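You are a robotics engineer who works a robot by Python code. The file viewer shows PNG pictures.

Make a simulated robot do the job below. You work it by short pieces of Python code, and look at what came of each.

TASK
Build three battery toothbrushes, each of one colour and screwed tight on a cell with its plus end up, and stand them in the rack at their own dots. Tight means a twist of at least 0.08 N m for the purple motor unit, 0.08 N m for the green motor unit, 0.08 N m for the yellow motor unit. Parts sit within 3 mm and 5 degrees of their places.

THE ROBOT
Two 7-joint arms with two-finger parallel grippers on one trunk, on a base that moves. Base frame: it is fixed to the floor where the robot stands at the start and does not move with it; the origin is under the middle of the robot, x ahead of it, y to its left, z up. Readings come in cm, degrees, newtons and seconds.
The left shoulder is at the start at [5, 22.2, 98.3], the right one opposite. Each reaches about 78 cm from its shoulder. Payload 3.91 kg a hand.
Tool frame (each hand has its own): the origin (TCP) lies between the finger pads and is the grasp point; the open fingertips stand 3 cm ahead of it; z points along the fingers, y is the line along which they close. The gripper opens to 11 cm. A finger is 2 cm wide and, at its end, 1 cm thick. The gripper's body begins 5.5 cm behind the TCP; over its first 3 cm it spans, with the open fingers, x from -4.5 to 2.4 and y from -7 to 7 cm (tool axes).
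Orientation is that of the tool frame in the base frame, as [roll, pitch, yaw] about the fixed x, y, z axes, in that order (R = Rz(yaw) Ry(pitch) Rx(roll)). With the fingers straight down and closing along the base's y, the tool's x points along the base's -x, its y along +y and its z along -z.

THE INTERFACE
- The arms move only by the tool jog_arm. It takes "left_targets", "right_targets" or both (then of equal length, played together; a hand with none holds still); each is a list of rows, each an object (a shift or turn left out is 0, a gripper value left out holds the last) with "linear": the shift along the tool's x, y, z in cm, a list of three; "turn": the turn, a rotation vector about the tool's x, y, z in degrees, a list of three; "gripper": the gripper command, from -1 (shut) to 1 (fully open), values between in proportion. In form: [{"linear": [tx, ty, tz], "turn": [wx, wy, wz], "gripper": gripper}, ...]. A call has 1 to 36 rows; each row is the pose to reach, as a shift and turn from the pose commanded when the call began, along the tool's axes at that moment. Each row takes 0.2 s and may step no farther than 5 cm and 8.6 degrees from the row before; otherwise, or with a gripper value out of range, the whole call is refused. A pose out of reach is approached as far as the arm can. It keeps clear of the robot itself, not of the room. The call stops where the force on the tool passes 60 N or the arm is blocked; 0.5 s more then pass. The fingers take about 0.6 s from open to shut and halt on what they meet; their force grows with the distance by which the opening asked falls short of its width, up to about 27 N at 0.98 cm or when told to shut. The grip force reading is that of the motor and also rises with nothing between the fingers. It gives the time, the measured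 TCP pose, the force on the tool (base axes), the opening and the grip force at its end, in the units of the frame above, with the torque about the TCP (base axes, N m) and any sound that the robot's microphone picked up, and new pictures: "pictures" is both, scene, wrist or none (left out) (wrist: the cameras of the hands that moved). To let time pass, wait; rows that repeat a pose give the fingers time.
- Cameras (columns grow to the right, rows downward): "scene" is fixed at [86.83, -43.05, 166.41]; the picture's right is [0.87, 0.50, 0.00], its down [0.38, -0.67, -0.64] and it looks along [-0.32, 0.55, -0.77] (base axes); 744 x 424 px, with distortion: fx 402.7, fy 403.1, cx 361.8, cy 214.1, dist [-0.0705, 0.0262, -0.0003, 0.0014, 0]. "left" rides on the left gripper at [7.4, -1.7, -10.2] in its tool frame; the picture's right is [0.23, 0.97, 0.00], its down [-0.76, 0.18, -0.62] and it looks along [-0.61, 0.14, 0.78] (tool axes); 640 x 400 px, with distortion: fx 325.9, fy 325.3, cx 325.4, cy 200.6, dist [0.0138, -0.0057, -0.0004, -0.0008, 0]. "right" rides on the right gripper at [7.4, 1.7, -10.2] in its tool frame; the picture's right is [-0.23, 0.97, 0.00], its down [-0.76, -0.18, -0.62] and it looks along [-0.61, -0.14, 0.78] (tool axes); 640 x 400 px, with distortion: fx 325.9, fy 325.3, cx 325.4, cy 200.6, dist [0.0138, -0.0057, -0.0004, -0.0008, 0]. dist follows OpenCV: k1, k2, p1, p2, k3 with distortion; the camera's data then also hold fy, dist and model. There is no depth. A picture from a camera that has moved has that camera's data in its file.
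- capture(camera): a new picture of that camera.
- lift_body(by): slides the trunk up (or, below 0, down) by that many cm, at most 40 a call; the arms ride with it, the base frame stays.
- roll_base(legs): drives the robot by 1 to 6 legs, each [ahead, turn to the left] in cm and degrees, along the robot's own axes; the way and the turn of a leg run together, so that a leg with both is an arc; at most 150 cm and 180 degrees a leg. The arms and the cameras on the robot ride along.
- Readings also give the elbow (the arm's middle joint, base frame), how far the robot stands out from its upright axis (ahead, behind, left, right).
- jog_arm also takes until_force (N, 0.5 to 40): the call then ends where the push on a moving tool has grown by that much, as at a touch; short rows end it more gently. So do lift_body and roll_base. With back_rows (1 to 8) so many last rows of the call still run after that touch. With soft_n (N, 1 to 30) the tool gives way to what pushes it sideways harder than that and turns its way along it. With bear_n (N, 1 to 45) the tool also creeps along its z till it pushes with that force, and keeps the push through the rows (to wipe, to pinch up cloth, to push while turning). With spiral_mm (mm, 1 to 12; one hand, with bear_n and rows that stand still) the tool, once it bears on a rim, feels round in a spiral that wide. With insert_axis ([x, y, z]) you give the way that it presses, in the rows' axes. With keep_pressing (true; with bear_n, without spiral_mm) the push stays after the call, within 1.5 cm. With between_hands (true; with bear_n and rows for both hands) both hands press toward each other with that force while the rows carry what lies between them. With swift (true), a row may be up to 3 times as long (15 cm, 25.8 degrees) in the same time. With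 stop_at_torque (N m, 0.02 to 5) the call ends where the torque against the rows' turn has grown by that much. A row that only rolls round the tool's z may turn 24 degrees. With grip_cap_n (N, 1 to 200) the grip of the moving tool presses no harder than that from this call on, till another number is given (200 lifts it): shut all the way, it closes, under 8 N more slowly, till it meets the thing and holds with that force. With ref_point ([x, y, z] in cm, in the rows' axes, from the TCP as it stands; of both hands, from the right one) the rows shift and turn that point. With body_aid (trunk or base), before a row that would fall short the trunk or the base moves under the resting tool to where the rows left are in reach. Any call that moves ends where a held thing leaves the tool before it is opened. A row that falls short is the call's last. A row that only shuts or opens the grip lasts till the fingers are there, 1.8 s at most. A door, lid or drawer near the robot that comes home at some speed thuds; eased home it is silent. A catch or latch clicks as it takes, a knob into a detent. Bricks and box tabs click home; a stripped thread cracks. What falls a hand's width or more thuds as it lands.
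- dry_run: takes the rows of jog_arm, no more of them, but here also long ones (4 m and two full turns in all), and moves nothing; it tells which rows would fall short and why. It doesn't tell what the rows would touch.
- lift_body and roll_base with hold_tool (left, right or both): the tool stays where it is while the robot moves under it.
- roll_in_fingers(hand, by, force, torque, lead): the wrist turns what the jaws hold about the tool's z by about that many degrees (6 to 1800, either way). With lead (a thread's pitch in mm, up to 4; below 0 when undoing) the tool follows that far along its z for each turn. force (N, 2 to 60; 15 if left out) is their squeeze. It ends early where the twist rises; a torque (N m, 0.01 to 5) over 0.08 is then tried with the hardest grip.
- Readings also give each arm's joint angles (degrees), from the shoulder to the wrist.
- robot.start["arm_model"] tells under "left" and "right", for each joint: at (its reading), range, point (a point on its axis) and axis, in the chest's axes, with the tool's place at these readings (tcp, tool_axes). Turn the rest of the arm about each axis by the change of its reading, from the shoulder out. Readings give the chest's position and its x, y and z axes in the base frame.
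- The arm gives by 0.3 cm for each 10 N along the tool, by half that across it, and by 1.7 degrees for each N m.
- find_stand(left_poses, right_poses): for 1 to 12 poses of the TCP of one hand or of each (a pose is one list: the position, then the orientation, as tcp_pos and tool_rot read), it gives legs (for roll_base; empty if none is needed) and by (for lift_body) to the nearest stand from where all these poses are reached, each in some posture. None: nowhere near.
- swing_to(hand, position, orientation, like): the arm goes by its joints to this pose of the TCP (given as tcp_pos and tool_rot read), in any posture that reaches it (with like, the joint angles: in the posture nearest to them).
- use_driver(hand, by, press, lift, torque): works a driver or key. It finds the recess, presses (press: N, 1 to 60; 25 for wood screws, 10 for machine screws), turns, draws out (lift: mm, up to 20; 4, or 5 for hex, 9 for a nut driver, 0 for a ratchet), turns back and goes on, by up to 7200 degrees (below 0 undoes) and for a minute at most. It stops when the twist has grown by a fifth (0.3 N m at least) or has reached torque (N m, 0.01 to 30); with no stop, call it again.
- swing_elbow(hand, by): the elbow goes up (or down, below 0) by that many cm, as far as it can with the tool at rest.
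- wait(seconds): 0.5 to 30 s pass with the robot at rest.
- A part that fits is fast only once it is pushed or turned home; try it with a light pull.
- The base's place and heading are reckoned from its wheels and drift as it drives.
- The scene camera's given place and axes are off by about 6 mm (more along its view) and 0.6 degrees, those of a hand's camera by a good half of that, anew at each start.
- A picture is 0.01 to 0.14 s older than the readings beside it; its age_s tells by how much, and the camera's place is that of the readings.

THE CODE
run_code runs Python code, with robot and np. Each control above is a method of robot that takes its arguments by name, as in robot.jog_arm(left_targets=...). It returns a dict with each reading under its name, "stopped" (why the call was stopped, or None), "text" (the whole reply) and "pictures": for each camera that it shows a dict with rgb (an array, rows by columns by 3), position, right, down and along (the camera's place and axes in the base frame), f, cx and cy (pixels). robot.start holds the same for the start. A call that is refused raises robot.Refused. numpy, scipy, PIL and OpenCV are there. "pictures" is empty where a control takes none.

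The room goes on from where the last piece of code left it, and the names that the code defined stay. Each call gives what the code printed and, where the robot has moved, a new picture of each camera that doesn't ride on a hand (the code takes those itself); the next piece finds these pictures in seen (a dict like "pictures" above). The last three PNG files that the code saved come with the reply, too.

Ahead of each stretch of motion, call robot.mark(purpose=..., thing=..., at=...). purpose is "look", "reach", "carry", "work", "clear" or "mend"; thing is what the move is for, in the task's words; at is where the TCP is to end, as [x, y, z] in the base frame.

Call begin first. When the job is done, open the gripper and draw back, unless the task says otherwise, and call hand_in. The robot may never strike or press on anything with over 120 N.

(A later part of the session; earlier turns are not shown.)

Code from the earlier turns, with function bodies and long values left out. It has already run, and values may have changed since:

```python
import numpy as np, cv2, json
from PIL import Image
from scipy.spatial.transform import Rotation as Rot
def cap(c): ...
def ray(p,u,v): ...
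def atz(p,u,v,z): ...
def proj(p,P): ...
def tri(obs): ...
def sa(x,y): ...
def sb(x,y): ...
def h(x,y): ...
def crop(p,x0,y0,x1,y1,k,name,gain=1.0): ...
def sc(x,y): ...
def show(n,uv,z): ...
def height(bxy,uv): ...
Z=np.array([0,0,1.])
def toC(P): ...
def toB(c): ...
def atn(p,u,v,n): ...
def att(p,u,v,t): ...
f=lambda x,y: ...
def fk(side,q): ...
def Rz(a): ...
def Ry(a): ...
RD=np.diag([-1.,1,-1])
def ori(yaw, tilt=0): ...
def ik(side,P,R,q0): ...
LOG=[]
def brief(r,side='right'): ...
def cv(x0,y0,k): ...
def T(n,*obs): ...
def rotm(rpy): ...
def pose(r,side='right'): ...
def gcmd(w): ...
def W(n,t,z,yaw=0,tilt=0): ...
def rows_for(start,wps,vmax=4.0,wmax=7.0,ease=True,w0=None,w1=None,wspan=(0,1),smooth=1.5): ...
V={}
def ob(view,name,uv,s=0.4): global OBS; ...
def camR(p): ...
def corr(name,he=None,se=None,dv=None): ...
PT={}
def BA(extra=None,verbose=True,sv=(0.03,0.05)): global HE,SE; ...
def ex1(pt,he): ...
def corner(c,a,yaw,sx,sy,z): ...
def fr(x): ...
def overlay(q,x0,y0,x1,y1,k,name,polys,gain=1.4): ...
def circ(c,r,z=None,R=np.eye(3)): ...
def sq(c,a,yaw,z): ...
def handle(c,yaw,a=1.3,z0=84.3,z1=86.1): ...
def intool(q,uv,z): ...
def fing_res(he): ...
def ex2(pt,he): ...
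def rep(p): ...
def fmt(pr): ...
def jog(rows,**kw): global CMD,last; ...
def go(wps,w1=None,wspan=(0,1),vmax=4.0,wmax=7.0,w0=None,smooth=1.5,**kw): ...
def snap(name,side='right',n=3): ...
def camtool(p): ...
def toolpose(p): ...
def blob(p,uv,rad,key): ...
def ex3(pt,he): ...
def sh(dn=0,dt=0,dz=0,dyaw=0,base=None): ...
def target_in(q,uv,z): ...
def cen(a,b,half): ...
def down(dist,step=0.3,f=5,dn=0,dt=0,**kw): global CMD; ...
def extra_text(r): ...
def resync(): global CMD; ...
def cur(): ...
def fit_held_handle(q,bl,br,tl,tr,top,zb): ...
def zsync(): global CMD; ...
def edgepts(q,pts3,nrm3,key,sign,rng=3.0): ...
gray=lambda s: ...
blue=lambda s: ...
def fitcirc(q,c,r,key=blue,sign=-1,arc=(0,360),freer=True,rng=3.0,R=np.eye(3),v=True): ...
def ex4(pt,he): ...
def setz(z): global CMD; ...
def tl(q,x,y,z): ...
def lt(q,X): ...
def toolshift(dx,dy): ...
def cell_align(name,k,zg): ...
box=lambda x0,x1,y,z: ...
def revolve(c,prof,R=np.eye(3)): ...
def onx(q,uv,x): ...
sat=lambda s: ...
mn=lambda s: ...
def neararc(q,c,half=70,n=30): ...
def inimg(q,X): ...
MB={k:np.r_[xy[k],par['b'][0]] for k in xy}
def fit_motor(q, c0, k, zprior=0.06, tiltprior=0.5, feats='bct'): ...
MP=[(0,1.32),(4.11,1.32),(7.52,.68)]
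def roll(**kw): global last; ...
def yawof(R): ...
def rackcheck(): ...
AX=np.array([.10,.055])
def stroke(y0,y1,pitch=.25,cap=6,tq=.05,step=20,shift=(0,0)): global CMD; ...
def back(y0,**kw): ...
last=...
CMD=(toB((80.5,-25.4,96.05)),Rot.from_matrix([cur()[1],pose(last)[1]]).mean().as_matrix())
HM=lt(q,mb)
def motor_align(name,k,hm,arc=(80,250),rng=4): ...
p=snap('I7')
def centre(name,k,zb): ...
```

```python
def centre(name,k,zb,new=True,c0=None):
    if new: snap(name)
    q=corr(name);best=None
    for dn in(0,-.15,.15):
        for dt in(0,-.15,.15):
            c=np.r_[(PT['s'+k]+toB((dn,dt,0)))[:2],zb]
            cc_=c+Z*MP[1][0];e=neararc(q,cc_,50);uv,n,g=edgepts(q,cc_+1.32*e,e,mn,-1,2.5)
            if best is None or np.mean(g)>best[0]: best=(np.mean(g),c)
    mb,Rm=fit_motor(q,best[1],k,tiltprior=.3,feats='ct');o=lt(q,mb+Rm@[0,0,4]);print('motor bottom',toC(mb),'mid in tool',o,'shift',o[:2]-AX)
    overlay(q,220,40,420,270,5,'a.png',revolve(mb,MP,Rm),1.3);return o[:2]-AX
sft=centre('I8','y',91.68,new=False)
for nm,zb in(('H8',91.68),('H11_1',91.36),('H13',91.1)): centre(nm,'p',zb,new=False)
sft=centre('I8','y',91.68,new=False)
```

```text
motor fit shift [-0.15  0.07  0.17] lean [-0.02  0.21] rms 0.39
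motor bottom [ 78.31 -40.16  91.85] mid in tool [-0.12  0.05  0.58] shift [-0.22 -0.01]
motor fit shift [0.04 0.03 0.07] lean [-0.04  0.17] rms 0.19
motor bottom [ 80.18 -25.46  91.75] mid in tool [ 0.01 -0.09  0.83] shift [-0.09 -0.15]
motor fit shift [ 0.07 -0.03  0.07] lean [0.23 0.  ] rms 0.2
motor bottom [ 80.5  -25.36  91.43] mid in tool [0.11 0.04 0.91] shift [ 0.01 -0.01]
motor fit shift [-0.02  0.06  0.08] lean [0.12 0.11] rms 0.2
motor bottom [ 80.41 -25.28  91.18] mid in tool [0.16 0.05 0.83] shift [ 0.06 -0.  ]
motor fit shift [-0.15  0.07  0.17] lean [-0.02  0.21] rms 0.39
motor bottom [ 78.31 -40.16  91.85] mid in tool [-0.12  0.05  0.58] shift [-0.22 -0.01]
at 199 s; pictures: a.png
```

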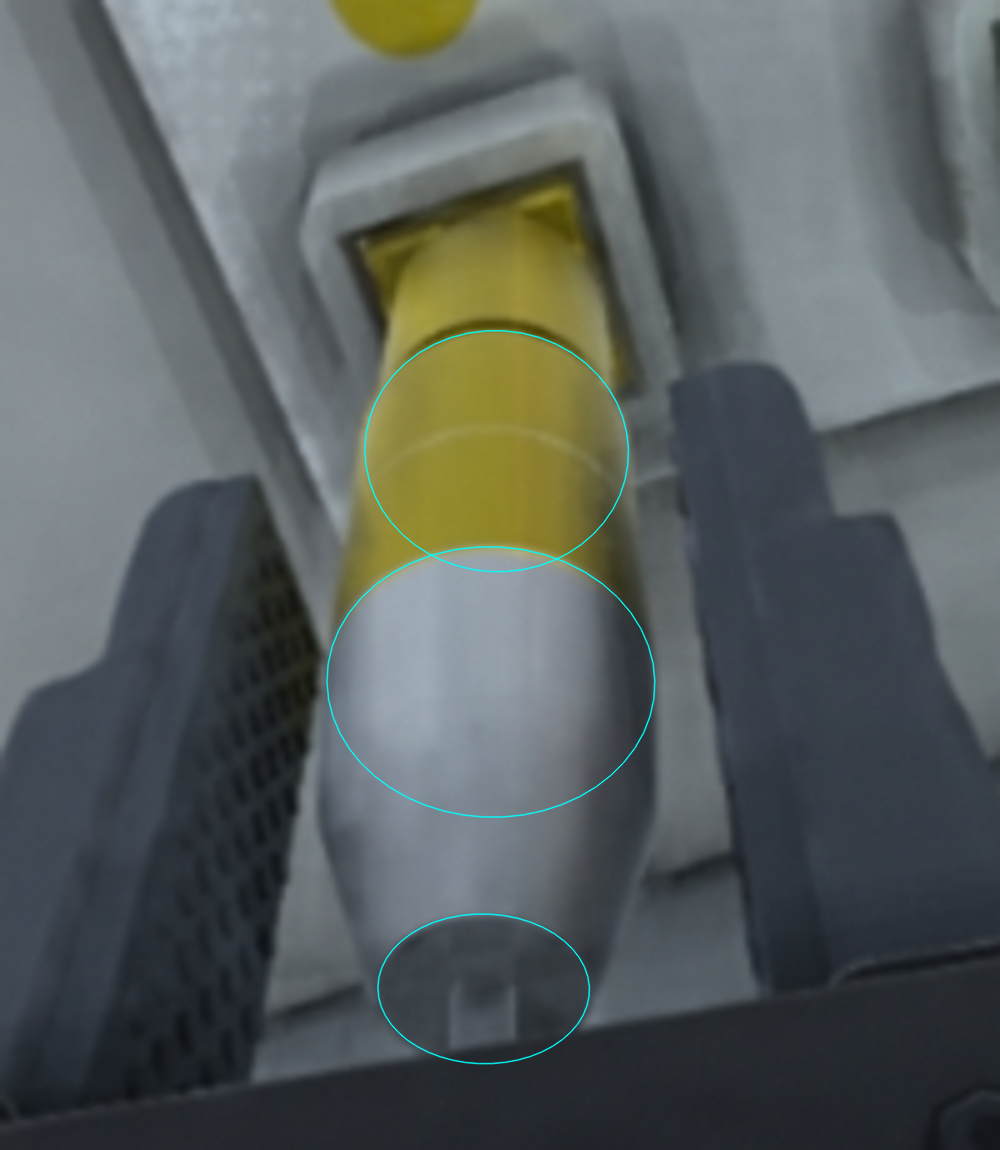

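```python
jog([{'linear':[-.21,-.01,0]}])
rose=stroke(-12,-132)
sft=centre('I9','y',91.62)
```

```text
t 199.3 stop None | C [ 78.39 -40.27  96.36] rot [-179.9, -0.1, -170.6] F [-0.7, 0.3, -0.9] M [-0.01, 0.03, -0.04] w 3.47 gf 0.1 q [76.7, 97.8, -78.1, 83.5, -88.1, 89.0, -162.4] elb [ 50. -41. 116.]
['robot x, y, heading: [24.62, 16.84, 40.9]']
cmd [ 78.42 -40.35  96.5 ] [ -0.  -0. -12.] | read [ 78.39 -40.27  96.36] [ -0.1   0.1 -12.1]
t 200.4 stop None | C [ 78.41 -40.26  96.38] rot [180.0, -0.1, -170.6] F [0.0, 0.7, 0.2] M [0.01, -0.04, 0.04] w 2.65 gf 7.0 q [76.7, 97.8, -78.0, 83.5, -88.1, 89.1, -162.4] elb [ 50. -41. 116.]
['right_mean force: [0.09, 0.23, 0.12]', 'robot x, y, heading: [24.62, 16.84, 40.9]']
cmd [ 78.42 -40.35  96.5 ] [ -0.  -0. -12.] | read [ 78.41 -40.26  96.38] [  0.    0.1 -12.1]
t 202.1 stop None | C [ 78.43 -40.29  96.33] rot [-179.9, -0.3, 69.2] F [1.5, 2.0, 1.8] M [0.08, -0.19, 0.05] w 2.66 gf 7.2 q [70.2, 98.0, -72.0, 83.2, -86.9, 88.5, -42.6] elb [ 50. -41. 116.]
['robot x, y, heading: [24.62, 16.84, 40.9]']
cmd [ 78.42 -40.35  96.42] [   0.   -0. -132.] | read [ 78.43 -40.29  96.33] [  -0.1    0.3 -132.3]
t 202.6 stop None | C [ 78.31 -40.36  96.3 ] rot [-179.8, 0.1, 69.5] F [0.2, 0.3, -1.0] M [0.0, 0.03, -0.01] w 3.53 gf 0.1 q [70.1, 97.9, -72.0, 83.0, -87.0, 88.8, -42.7] elb [ 50. -41. 116.]
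['right_mean force: [0.84, 0.4, 1.02]', 'robot x, y, heading: [24.61, 16.84, 40.9]']
cmd [ 78.42 -40.35  96.42] [   0.   -0. -132.] | read [ 78.31 -40.36  96.3 ] [  -0.2   -0.1 -132. ]
cam-derived [ 78.26 -40.49  96.24] [  -0.28    0.04 -132.21]
motor fit shift [0.16 0.01 0.1 ] lean [ 0.15 -0.07] rms 0.26
motor bottom [ 78.62 -40.22  91.72] mid in tool [0.31 0.09 0.61] shift [0.21 0.03]
at 203 s; pictures: scene, a.png
```

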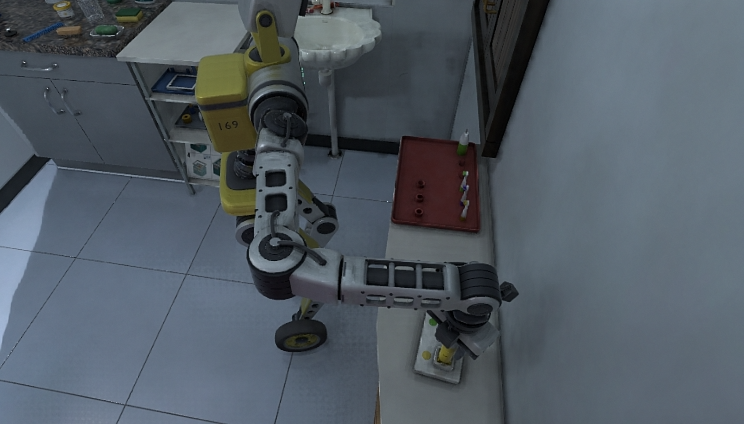

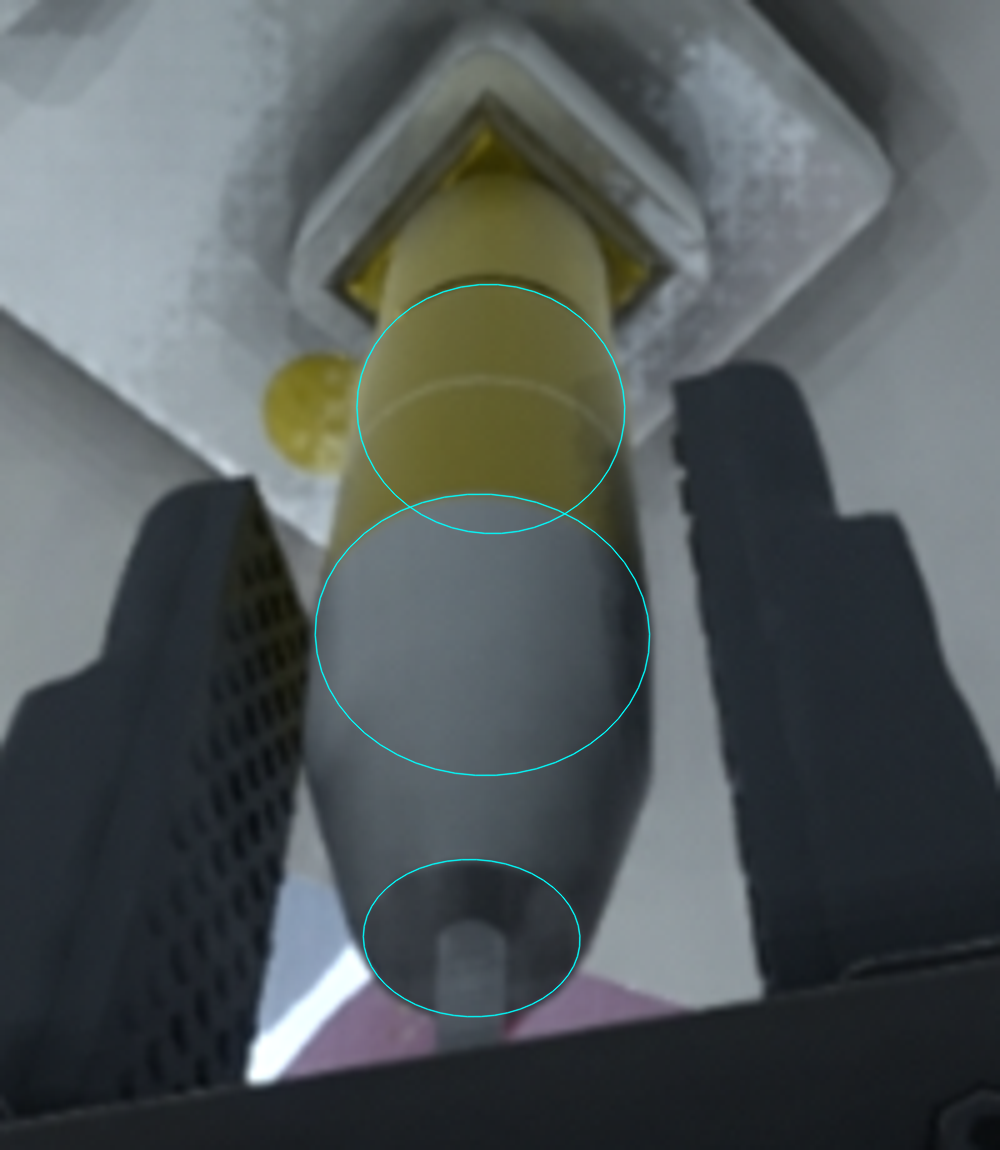

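```python
import io,contextlib
def quiet(f,*a,**k):
    with contextlib.redirect_stdout(io.StringIO()): return f(*a,**k)
def strokes(n,y0,y1,shift=(0,0),tag='x'):
    for i in range(n):
        k0=len(LOG);rose=quiet(stroke,y0,y1,shift=shift if i==0 else (0,0))
        r=LOG[k0+1];print(i,'rose',rose,r['stopped'],'F',r['right_ft_force'],'M',r['right_moment'],fmt(pose(r)),'q',r['right_joint angles'],[l for x in LOG[k0:] for l in x['text'].split('\n') if 'sound' in l or 'heard' in l])
        quiet(snap,f'{tag}{i}')
        if rose: break
    return rose
rose=strokes(6,-12,-132,shift=(.12,0),tag='IY')
print(fmt(CMD))
ims=[V[k]['rgb'][60:240,260:380] for k in ['I9']+[k for k in V if k.startswith('IY')]]
Image.fromarray(np.clip(np.hstack(ims)*1.5,0,255).astype('uint8')).resize((240*len(ims),360),Image.BICUBIC).save('a.png')
```

```text
0 rose False None F [1.5, -1.3, 0.4] M [-0.12, -0.08, 0.04] [ 78.32 -40.35  96.27] [   0.1    0.1 -132.4] q [59.7, 98.5, -62.8, 83.0, -85.4, 87.7, -42.5] []
1 rose False None F [1.7, 1.8, 0.6] M [0.04, -0.17, 0.05] [ 78.46 -40.31  96.2 ] [   0.2    0.2 -132.1] q [51.1, 99.7, -55.7, 83.5, -83.5, 86.3, -42.8] []
2 rose False None F [-0.1, -0.6, -0.7] M [0.02, -0.02, 0.06] [ 78.45 -40.22  96.18] [   0.2   -0.2 -132.3] q [44.1, 100.2, -49.6, 83.4, -82.5, 85.9, -42.5] []
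3 rose False None F [-0.4, 0.7, 2.0] M [0.02, -0.05, 0.02] [ 78.47 -40.24  96.02] [   0.1    0.1 -132.2] q [44.1, 100.3, -49.9, 83.1, -82.0, 85.5, -42.8] []
4 rose False None F [3.5, -1.5, 3.4] M [-0.04, -0.19, 0.02] [ 78.41 -40.14  96.01] [   0.2    0.  -132.5] q [43.7, 100.4, -49.7, 83.4, -82.0, 85.4, -42.4] []
5 rose False None F [0.5, -0.2, -1.0] M [0.02, -0.03, 0.04] [ 78.41 -40.23  95.85] [   0.3   -0.1 -132.1] q [39.1, 101.4, -46.1, 83.5, -80.7, 84.4, -43.0] []
[ 78.5  -40.26  95.92] [   0.   -0. -132.]
at 231 s; pictures: scene, a.png
```

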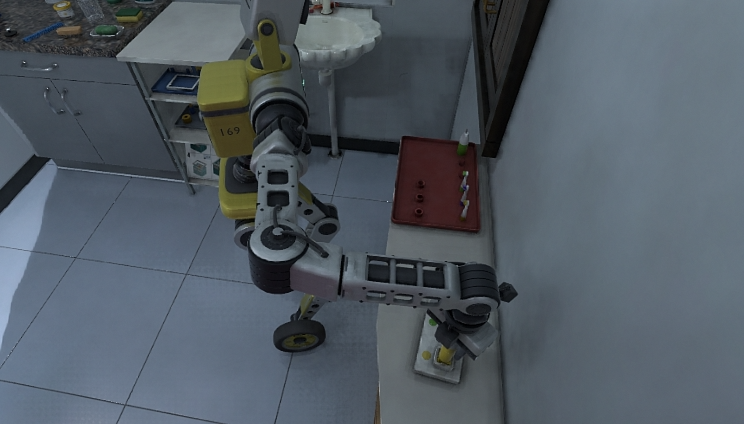

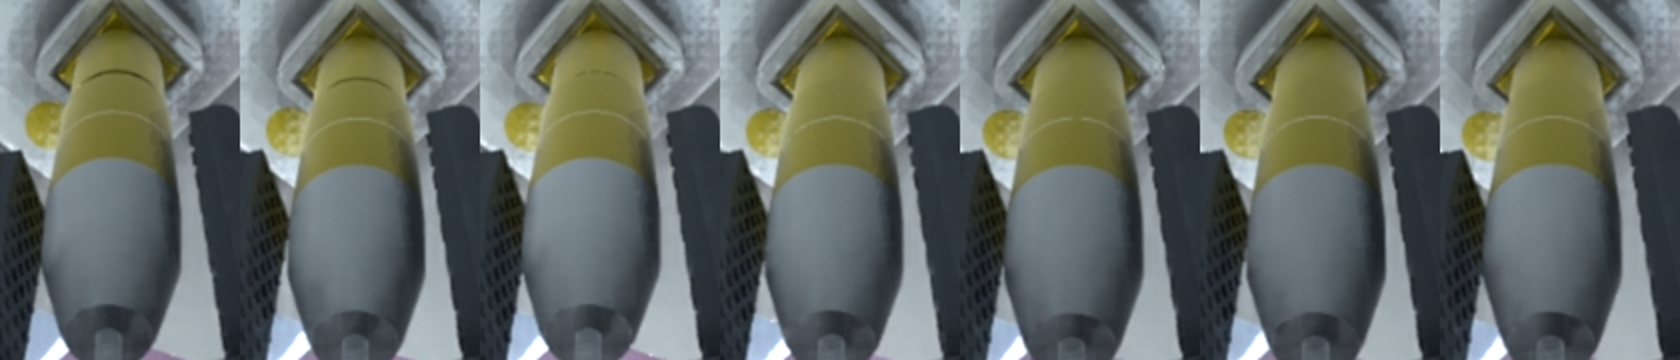

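```python
def sounds(k0): return [l for x in LOG[k0:] for l in x['text'].split('\n') if not any(l.startswith(k) for k in('left','right','clock','trunk','stands','chest','robot x','stopped'))]
def meanM(n=3):
    global last
    ms=[last['right_moment'][2]]
    for i in range(n): last=robot.wait(seconds=.5);LOG.append(last);ms.append(last['right_moment'][2])
    print('twist',ms,np.round(np.mean(ms),3),fmt(pose(last)));return np.mean(ms)
def slowturn(A,step,tq):
    global CMD
    C0=CMD;y0=yawof(C0[1]);n=int(np.ceil(A/step))
    r=jog([{'turn':[0,0,A*(i+1)/n],'linear':[0,0,.25*A*(i+1)/n/360]} for i in range(n)],stop_at_torque=tq)
    if r['stopped']:
        a=y0-yawof(pose(r)[1]);CMD=(C0[0]+C0[1]@[0,0,.25*a/360],C0[1]@Rz(a));print('rose after',round(a,1))
    return r['stopped']
def regrip(y0,cap):
    a0=yawof(CMD[1])-y0;n=max(1,int(np.ceil(abs(a0)/23.5)))
    jog([{'turn':[0,0,a0*(i+1)/n]} for i in range(n)]+[{'turn':[0,0,a0],'gripper':-1}],grip_cap_n=cap)
k0=len(LOG)
regrip(-12,11)
st=slowturn(108,3,.09)
m=meanM(2);print(sounds(k0))
```

```text
t 233.3 stop None | C [ 78.41 -40.18  95.87] rot [-179.9, 0.0, -170.3] F [0.3, 0.1, 0.6] M [-0.01, -0.01, 0.03] w 2.63 gf 10.8 q [39.5, 101.1, -46.2, 83.3, -80.8, 85.0, -163.2] elb [ 50. -41. 117.]
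['robot x, y, heading: [24.62, 16.84, 40.9]']
cmd [ 78.5  -40.26  95.92] [ -0.  -0. -12.] | read [ 78.41 -40.18  95.87] [ -0.1   0.  -11.8]
t 237.8 stop stopped in row 16 (right hand): the torque grew by the amount asked; the commanded pose is now the measured one | C [ 78.39 -40.22  95.85] rot [-180.0, 0.1, 143.0] F [0.0, 1.2, 0.0] M [0.0, 0.02, 0.02] w 2.66 gf 9.8 q [42.3, 100.7, -48.7, 83.4, -81.5, 85.0, -116.4] elb [ 50. -41. 117.]
['robot x, y, heading: [24.62, 16.84, 40.9]']
cmd [ 78.5  -40.26  95.84] [   0.   -0. -120.] | read [ 78.39 -40.22  95.85] [ -0.   -0.1 -58.5]
rose after 46.5
twist [0.02, -0.03, 0.01] 0.0 [ 78.4  -40.21  95.85] [ -0.   -0.1 -58.5]
[]
at 239 s; pictures: scene
```

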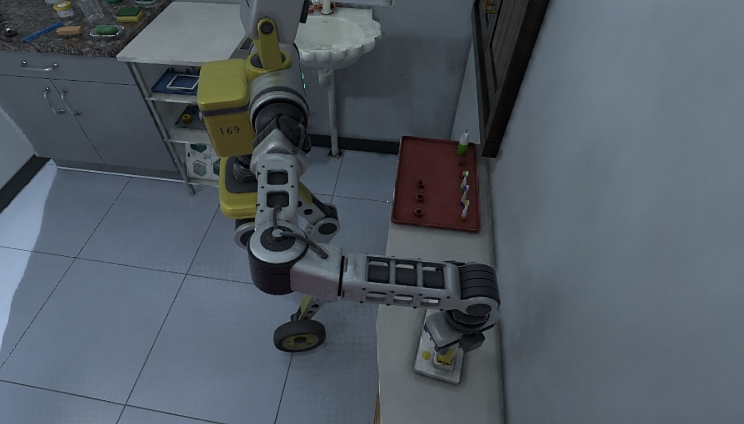

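```python
def slowturn(A,step,tq,**kw):
    global CMD
    C0=CMD;y0=yawof(C0[1]);n=int(np.ceil(A/step))
    r=jog([{'turn':[0,0,A*(i+1)/n],'linear':[0,0,.25*A*(i+1)/n/360],'gripper':-1} for i in range(n)],stop_at_torque=tq,**kw)
    if r['stopped']:
        a=y0-yawof(pose(r)[1]);CMD=(C0[0]+C0[1]@[0,0,.25*a/360],C0[1]@Rz(a));print('rose after',round(a,1))
    return r['stopped']
st=slowturn(30,1,.115,grip_cap_n=20)
m=meanM(3);print(sounds(k0))
```

```text
t 241.9 stop stopped in row 8 (right hand): the torque grew by the amount asked; the commanded pose is now the measured one | C [ 78.41 -40.21  95.85] rot [179.9, 0.1, 136.6] F [1.6, -0.3, 0.0] M [-0.01, -0.01, 0.0] w 2.64 gf 15.4 q [41.9, 100.8, -48.4, 83.5, -81.5, 84.9, -110.1] elb [ 50. -41. 117.]
['robot x, y, heading: [24.62, 16.84, 40.9]']
cmd [ 78.5  -40.26  95.86] [  0.   -0.  -88.5] | read [ 78.41 -40.21  95.85] [  0.1  -0.1 -64.9]
rose after 6.4
twist [0.0, 0.0, 0.03, 0.0] 0.008 [ 78.41 -40.21  95.85] [  0.1   0.  -64.8]
[]
at 243 s; pictures: scene
```

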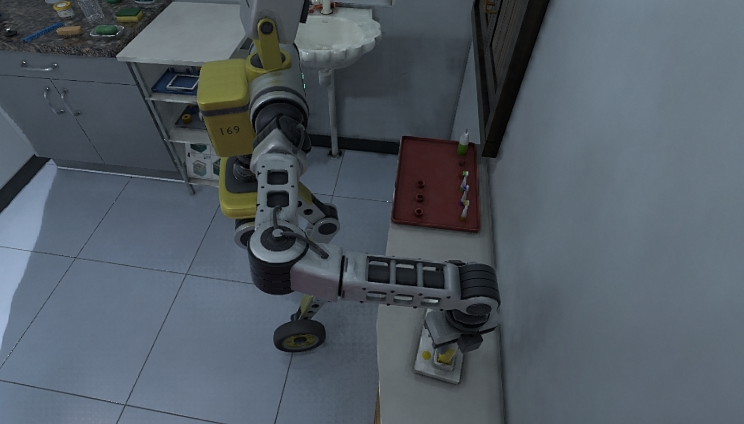

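```python
jog([{'turn':[0,0,a]} for a in(1,2)])
m=meanM(3);print(sounds(k0))
```

```text
t 244.1 stop None | C [ 78.41 -40.21  95.85] rot [179.9, 0.0, 135.1] F [-0.1, 0.8, 0.7] M [0.03, 0.0, 0.15] w 2.64 gf 15.7 q [41.8, 100.8, -48.3, 83.4, -81.4, 84.9, -108.5] elb [ 50. -41. 117.]
['robot x, y, heading: [24.62, 16.84, 40.9]']
cmd [ 78.5  -40.26  95.88] [  0.   -0.  -66.9] | read [ 78.41 -40.21  95.85] [  0.1   0.  -66.4]
twist [0.15, 0.11, 0.15, 0.11] 0.13 [ 78.41 -40.21  95.85] [  0.1   0.  -66.6]
[]
at 246 s; pictures: scene
```

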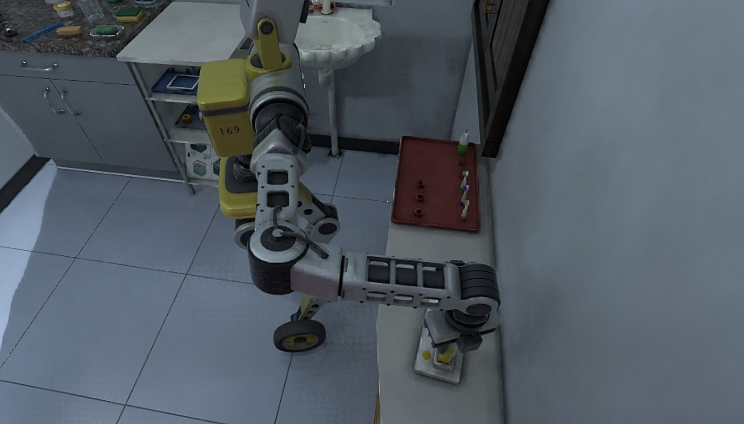

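```python
robot.mark(purpose='clear',thing='yellow motor unit',at=toB((76,-35,101)).tolist())
jog([{'gripper':gcmd(3.6)}],grip_cap_n=200);resync()
robot.mark(purpose='reach',thing='green motor unit',at=toB((82.05,24.1,89.6)).tolist())
wps=[sh(0,0,3.5),W(76.4,-35.5,102,-66),W(73.5,-22,103,-40,5),W(77.5,10,101.5,0,15),W(82.02,24.1,100,0,15),W(82.02,24.1,98.0,0,15)]
rows=rows_for(CMD,wps,smooth=1.6);print(len(rows),robot.dry_run(right_targets=rows)['text'])
go(wps,vmax=4,smooth=1.6)
p=snap('J1');q=corr('J1')
mb,Rm=fit_motor(q,MB['g'],'g',tiltprior=.1,feats='ct');d=toC(mb-q['tool'][0]);print(toC(mb),d)
overlay(q,200,0,480,200,5,'a.png',revolve(mb,MP,Rm))
```

```text
t 246.2 stop None | C [ 78.42 -40.22  95.85] rot [179.9, 0.0, 134.9] F [0.0, 0.3, -0.5] M [-0.03, 0.02, 0.03] w 3.65 gf 0.1 q [41.8, 100.8, -48.3, 83.4, -81.4, 84.9, -108.5] elb [ 50. -41. 117.]
['right_mean force: [-0.1, -0.01, 0.05]', 'robot x, y, heading: [24.62, 16.84, 40.9]']
cmd [ 78.5  -40.26  95.88] [  0.   -0.  -66.9] | read [ 78.42 -40.22  95.85] [  0.1   0.  -66.6]
resync [ 78.49 -40.21  95.85] [  0.1    0.01 -66.57]
20 every row is in reach
t 250.7 stop None | C [82.3  24.05 97.7 ] rot [-179.5, 14.9, -158.7] F [-0.5, -0.4, -0.1] M [0.04, 0.02, -0.02] w 3.65 gf 0.0 q [90.6, 6.1, -84.3, 65.2, -106.6, 92.8, -102.1] elb [ 70.  -4. 114.]
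['robot x, y, heading: [24.62, 16.84, 40.9]']
cmd [82.02 24.1  98.  ] [  0. -15.  -0.] | read [82.3  24.05 97.7 ] [ -0.5 -14.9  -0.2]
cam-derived [82.44 24.24 97.78] [ -0.4  -14.91  -0.3 ]
motor fit shift [-0.17  0.07  0.02] lean [-0.    0.01] rms 0.14
[81.87 24.17 84.86] [ -0.36   0.04 -12.99]
at 251 s; pictures: scene, a.png
```

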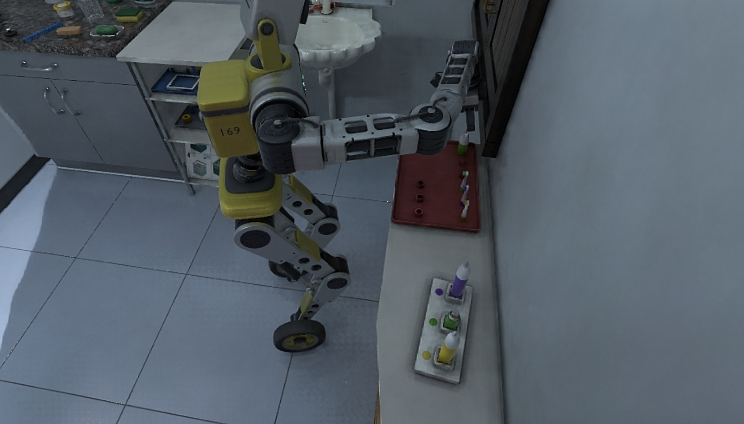

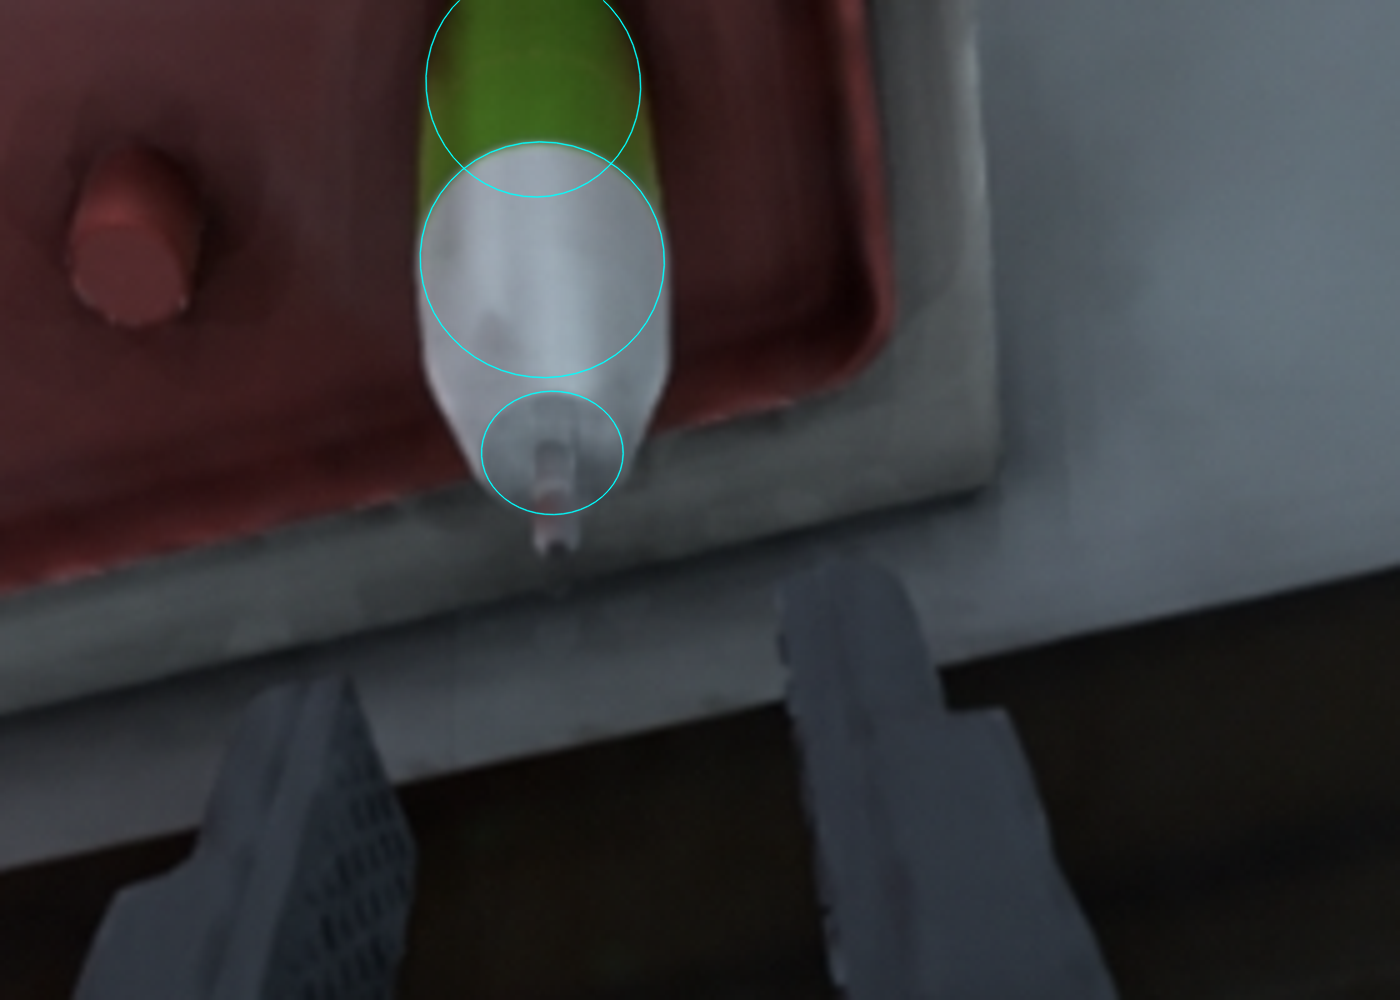

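```python
CMD=(toB((82.3,24.13,97.8)),Rz(21.5)@Rot.from_euler('xyz',[-.35,-14.92,-.2],degrees=True).as_matrix()@RD)
go([W(82.0,24.12,95.5,0,15),W(82.0,24.12,89.62,0,15)],vmax=2.2)
p=snap('J2');q=corr('J2')
mb,Rm=fit_motor(q,MB['g'],'g',tiltprior=.1);print(toC(mb),'in tool',lt(q,mb));HM=lt(q,mb)
assert abs(HM[1])<.25
jog([{'gripper':-1}],grip_cap_n=200)
assert 2.3<last['right_gripper_width']<2.8
p=snap('J3');crop(p,200,0,440,270,4,'b.png',1.5)
robot.mark(purpose='carry',thing='green motor unit',at=toB((79.15,-32.8,96.6)).tolist())
wps=[sh(0,0,5),W(79.5,21,99,0,15),W(73,-10,101,-8,15),W(72.3,-29.5,101,-8,15),W(79.1,-32.8,101,-8,15),W(79.1,-32.8,98.9,-8,15)]
rows=rows_for(CMD,wps,vmax=3.5,smooth=1.4);print(len(rows),robot.dry_run(right_targets=rows)['text'])
P0,R0_=CMD;path=np.array([toC(P0+R0_@r_['linear']) for r_ in rows]);print('min dist to purple',np.linalg.norm(path[:,:2]-[80.3,-25.35],axis=1).min())
go(wps,vmax=3.5,smooth=1.4)
d=motor_align('J4','g',HM)
```

```text
t 252.1 stop None | C [81.93 24.03 89.62] rot [179.8, 14.9, -158.5] F [-0.5, 0.6, 0.4] M [0.01, 0.03, -0.02] w 3.65 gf 0.1 q [83.1, 7.0, -88.7, 66.7, -111.1, 84.9, -99.7] elb [ 69.  -4. 110.]
['robot x, y, heading: [24.62, 16.84, 40.9]']
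cmd [82.   24.12 89.62] [ -0. -15.   0.] | read [81.93 24.03 89.62] [  0.2 -14.9  -0. ]
cam-derived [81.87 23.98 89.63] [  0.11 -14.86  -0.01]
motor fit shift [-0.06  0.03 -0.13] lean [-0. -0.] rms 0.25
[81.99 24.13 84.71] in tool [1.22 0.07 4.76]
t 252.7 stop None | C [81.94 24.02 89.62] rot [179.8, 14.9, -158.5] F [-0.7, -0.3, -0.2] M [-0.02, 0.0, -0.01] w 2.57 gf 26.7 q [83.1, 7.0, -88.7, 66.8, -111.1, 84.9, -99.7] elb [ 69.  -4. 110.]
['right_mean force: [-0.02, -0.12, -0.11]', 'robot x, y, heading: [24.62, 16.84, 40.9]']
cmd [82.   24.12 89.62] [ -0. -15.   0.] | read [81.94 24.02 89.62] [  0.2 -14.9  -0. ]
cam-derived [81.88 23.98 89.64] [  0.12 -14.88  -0.01]
23 every row is in reach
min dist to purple 7.243040353878242
t 257.7 stop None | C [ 79.12 -32.79  98.72] rot [179.9, 15.1, -166.6] F [0.5, 0.3, 0.6] M [-0.01, -0.01, 0.0] w 2.57 gf 26.8 q [82.0, 102.6, -75.7, 105.6, -94.3, 82.7, -148.8] elb [ 47. -42. 114.]
['robot x, y, heading: [24.62, 16.84, 40.9]']
cmd [ 79.1 -32.8  98.9] [  0. -15.  -8.] | read [ 79.12 -32.79  98.72] [  0.1 -15.1  -8.1]
cam-derived [ 79.06 -32.89  98.68] [  0.12 -15.07  -8.19]
motor fit shift [ 0.03 -0.01  0.04] lean [-0.02  0.23] rms 0.11
motor bottom [ 79.2  -32.77  93.9 ] [1.17 0.06 4.74]
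circ [ 79.25 -32.79  91.1 ] r 1.05 rms 0.11
offset [ 0.05 -0.02 -2.8 ]
at 258 s; pictures: scene, b.png, a.png
```

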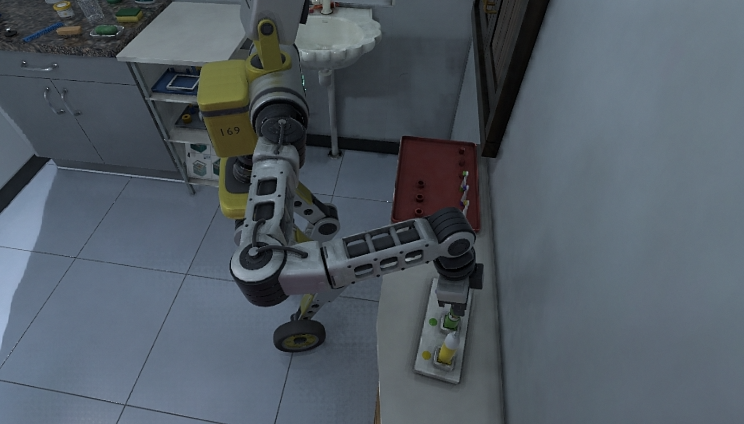

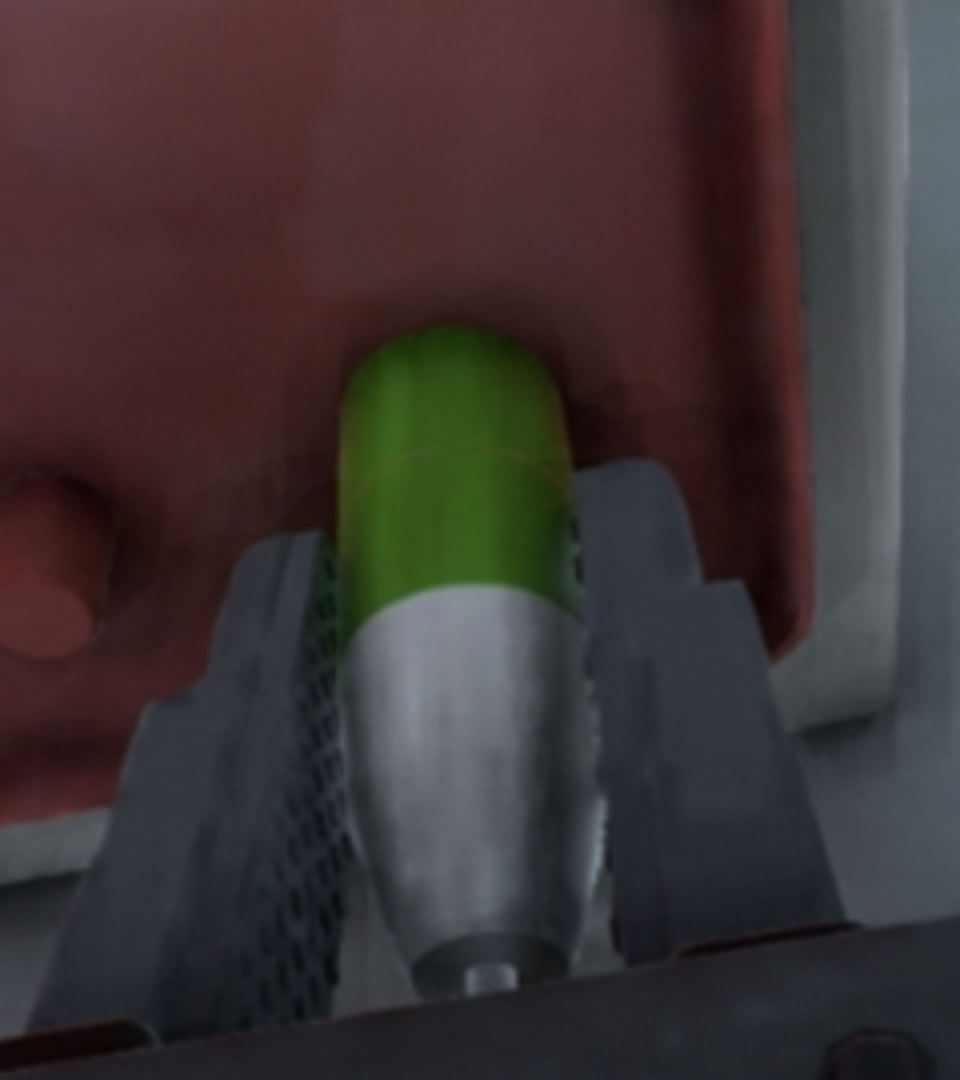

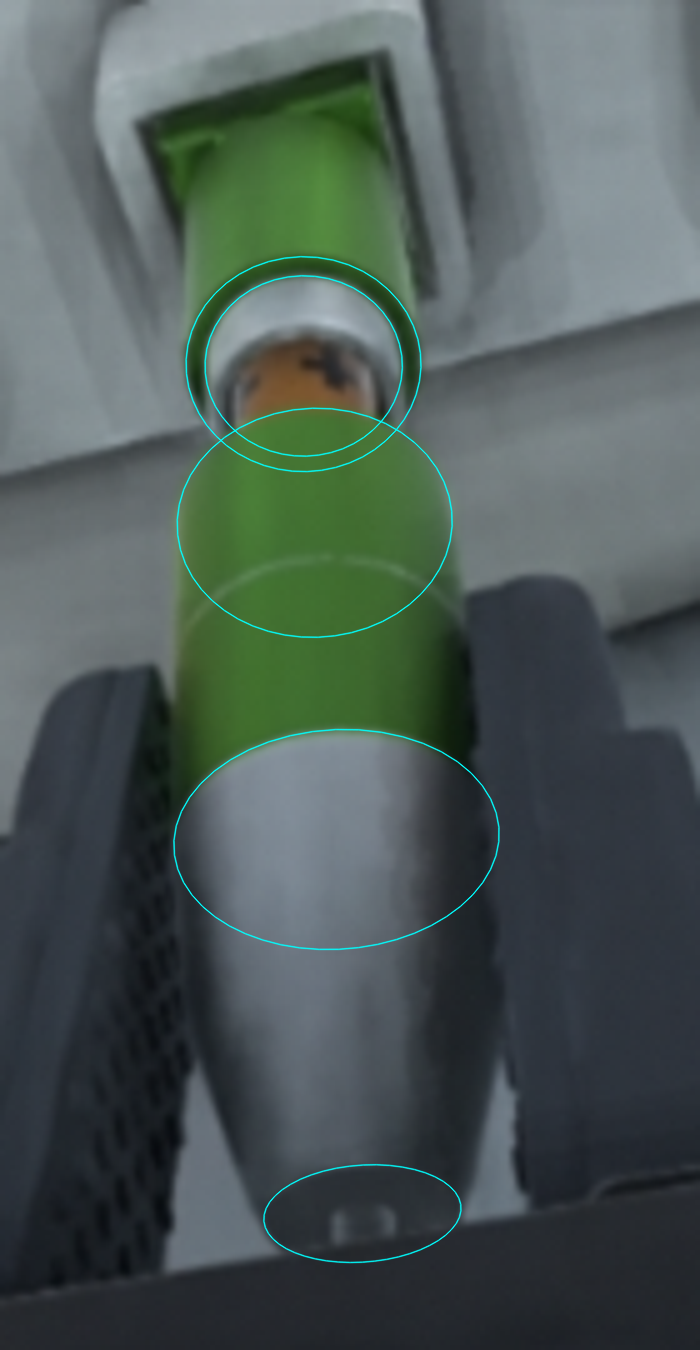

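```python
r=down(2.9,step=.3,f=9,dn=-.1,dt=-.03)
p=snap('J5');crop(p,250,0,390,270,5,'a.png',1.3)
```

```text
t 260.5 stop stopped in row 11 (right hand): the force on the tool changed by as much as was asked; the commanded pose now lies on the row's line, as far along as the tool got | C [ 79.04 -32.92  96.5 ] rot [179.9, 15.1, -166.7] F [-0.7, -0.8, 3.3] M [-0.03, 0.09, 0.02] w 2.57 gf 27.0 q [79.7, 102.9, -78.0, 106.1, -95.1, 78.4, -148.1] elb [ 47. -42. 114.]
['robot x, y, heading: [24.61, 16.84, 40.9]']
cmd [ 79.   -32.83  96.  ] [  0. -15.  -8.] | read [ 79.04 -32.92  96.5 ] [  0.1 -15.1  -8.2]
cmd reset [ 79.   -32.83  96.68] [  0. -15.  -8.]
cam-derived [ 79.19 -32.88  96.56] [ -0.06 -14.94  -8.16]
at 261 s; pictures: scene, a.png
```

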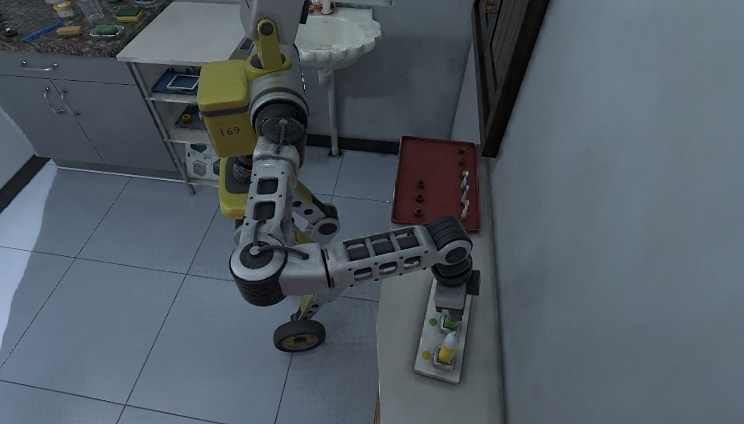

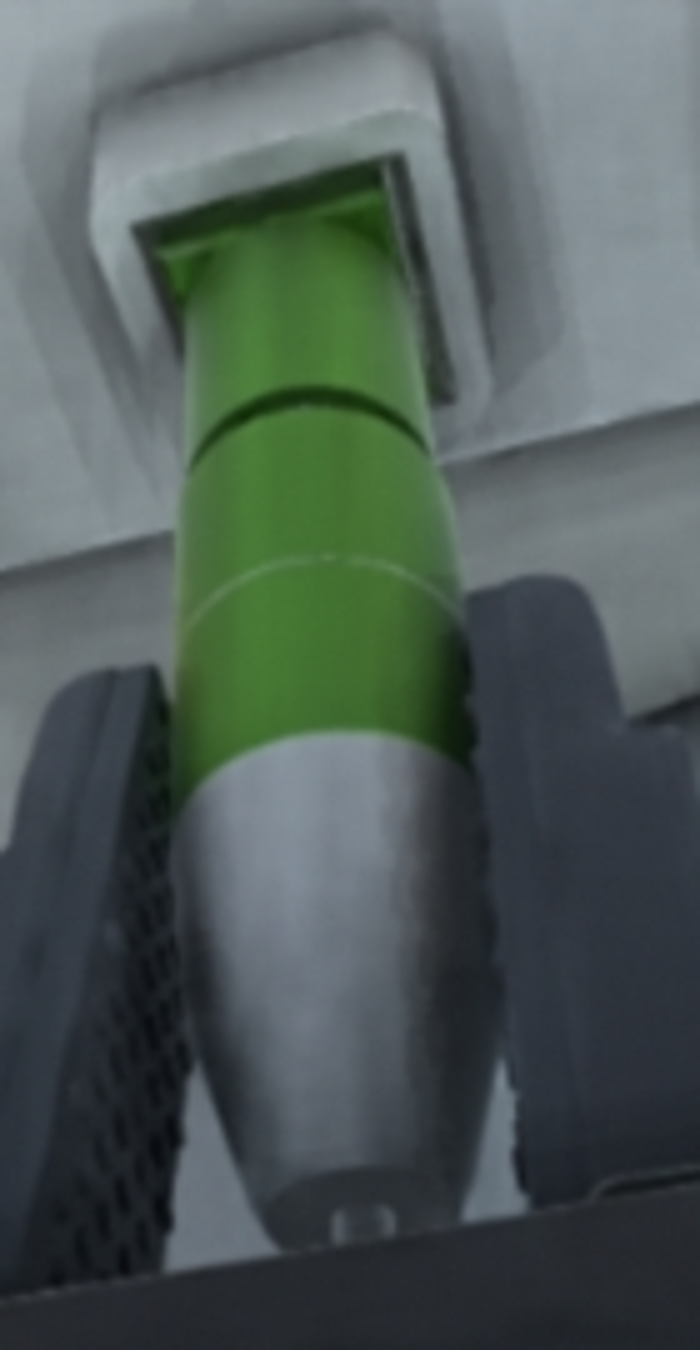

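```python
robot.mark(purpose='work',thing='green motor unit',at=toB((79.4,-32.8,96.2)).tolist())
jog([{'gripper':gcmd(3.5)}])
go([W(79.36,-32.82,96.85,-2,0)],wmax=7)
sft=centre('J6','g',91.68)
```

```text
t 261.1 stop None | C [ 79.12 -32.86  96.46] rot [179.9, 15.0, -166.7] F [1.0, 0.4, 0.3] M [-0.05, 0.04, 0.02] w 3.47 gf 0.1 q [79.7, 102.9, -78.1, 106.2, -95.1, 78.3, -148.0] elb [ 47. -42. 114.]
['right_mean force: [-0.24, -0.3, 0.96]', 'robot x, y, heading: [24.62, 16.84, 40.9]']
cmd [ 79.   -32.83  96.68] [  0. -15.  -8.] | read [ 79.12 -32.86  96.46] [  0.1 -15.   -8.2]
t 262.3 stop None | C [ 79.3  -32.73  96.66] rot [179.6, 0.0, -160.4] F [-0.7, 0.1, -0.2] M [0.04, 0.0, 0.0] w 3.47 gf 0.0 q [79.1, 93.6, -74.6, 92.9, -88.8, 94.3, -159.2] elb [ 52. -40. 114.]
['robot x, y, heading: [24.62, 16.84, 40.9]']
cmd [ 79.36 -32.82  96.85] [ 0.  0. -2.] | read [ 79.3  -32.73  96.66] [ 0.4  0.  -1.9]
cam-derived [ 79.43 -32.82  96.66] [ 0.35  0.07 -1.76]
motor fit shift [-0.15 -0.02  0.17] lean [-0.02  0.26] rms 0.39
motor bottom [ 79.29 -32.8   91.85] mid in tool [ 0.05 -0.02  0.89] shift [-0.05 -0.07]
at 262 s; pictures: scene, a.png
```

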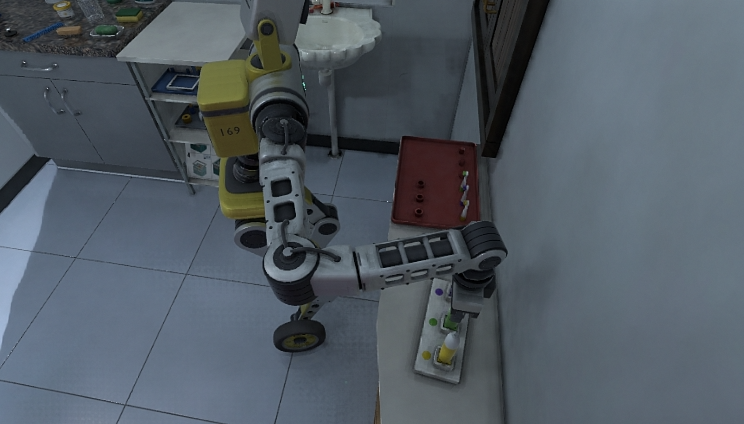

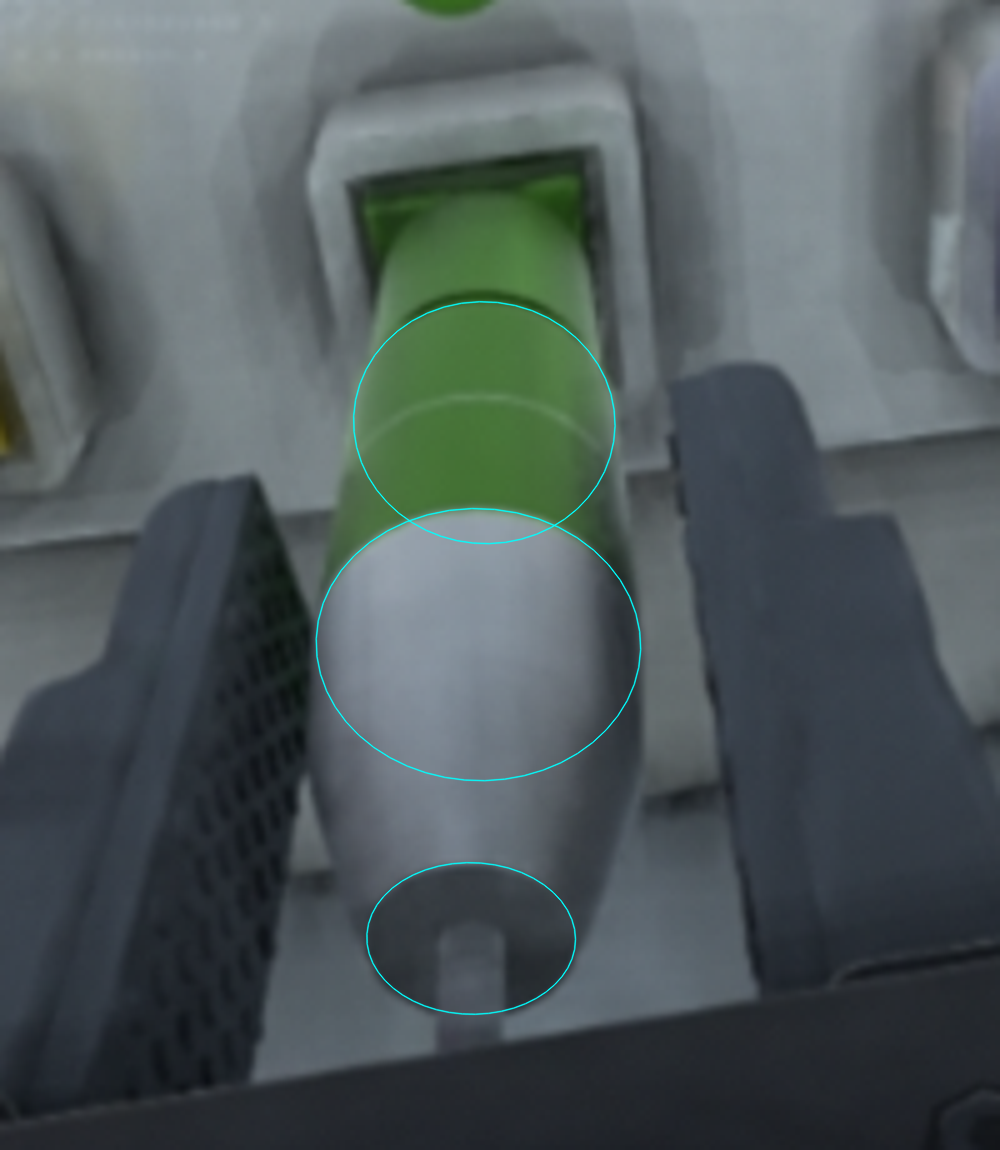

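```python
k0=len(LOG)
rose=strokes(1,-2,-122,shift=(-.1,-.05),tag='JA')
sft=centre('JA0','g',91.65,new=False)
sft=np.clip(sft*.5,-.12,.12)
if not rose: rose=strokes(6,-2,-122,shift=tuple(sft.tolist()),tag='JG')
print(fmt(CMD),sounds(k0))
ims=[V[k]['rgb'][60:240,260:380] for k in ['JA0']+[k for k in V if k.startswith('JG')]]
Image.fromarray(np.clip(np.hstack(ims)*1.5,0,255).astype('uint8')).resize((240*len(ims),360),Image.BICUBIC).save('b.png')
```

```text
0 rose False None F [0.2, 0.2, 0.2] M [0.04, -0.01, 0.03] [ 79.55 -32.85  96.54] [   0.1    0.2 -122.1] q [73.3, 93.5, -69.3, 92.6, -88.8, 93.8, -38.9] []
motor fit shift [ 0.2  -0.08  0.03] lean [ 0.12 -0.03] rms 0.12
motor bottom [ 79.64 -32.71  91.68] mid in tool [0.25 0.04 0.94] shift [ 0.15 -0.01]
0 rose False None F [1.1, -1.1, -0.6] M [-0.08, 0.0, 0.01] [ 79.57 -32.84  96.51] [   0.2    0.3 -122. ] q [63.5, 93.9, -60.2, 92.6, -88.0, 92.9, -39.1] []
1 rose False None F [1.0, 0.8, -0.7] M [-0.05, -0.08, 0.02] [ 79.51 -32.79  96.27] [   0.2    0.3 -122. ] q [55.2, 94.2, -52.9, 92.6, -87.3, 92.0, -39.1] []
2 rose False None F [0.6, -0.3, 2.1] M [0.01, -0.03, 0.01] [ 79.45 -32.73  96.29] [   0.1    0.  -122.2] q [48.3, 94.5, -46.7, 92.7, -87.0, 91.4, -38.8] []
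3 rose False None F [1.0, 1.0, -0.1] M [0.1, -0.14, 0.03] [ 79.41 -32.86  96.42] [   0.1    0.2 -122.1] q [42.3, 95.4, -41.8, 93.0, -86.0, 90.1, -38.9] []
4 rose False None F [0.6, 1.1, -0.5] M [0.03, -0.12, 0.01] [ 79.46 -32.89  96.26] [   0.2    0.1 -122.1] q [37.4, 95.9, -37.8, 92.9, -85.5, 89.3, -39.1] []
5 rose False None F [0.4, 0.0, -1.2] M [-0.03, 0.0, 0.02] [ 79.62 -32.92  96.15] [   0.1    0.  -122.2] q [33.2, 96.1, -34.3, 92.5, -84.8, 88.8, -39.1] []
[ 79.49 -32.81  96.27] [  -0.    0. -122.] []
at 294 s; pictures: scene, a.png, b.png
```

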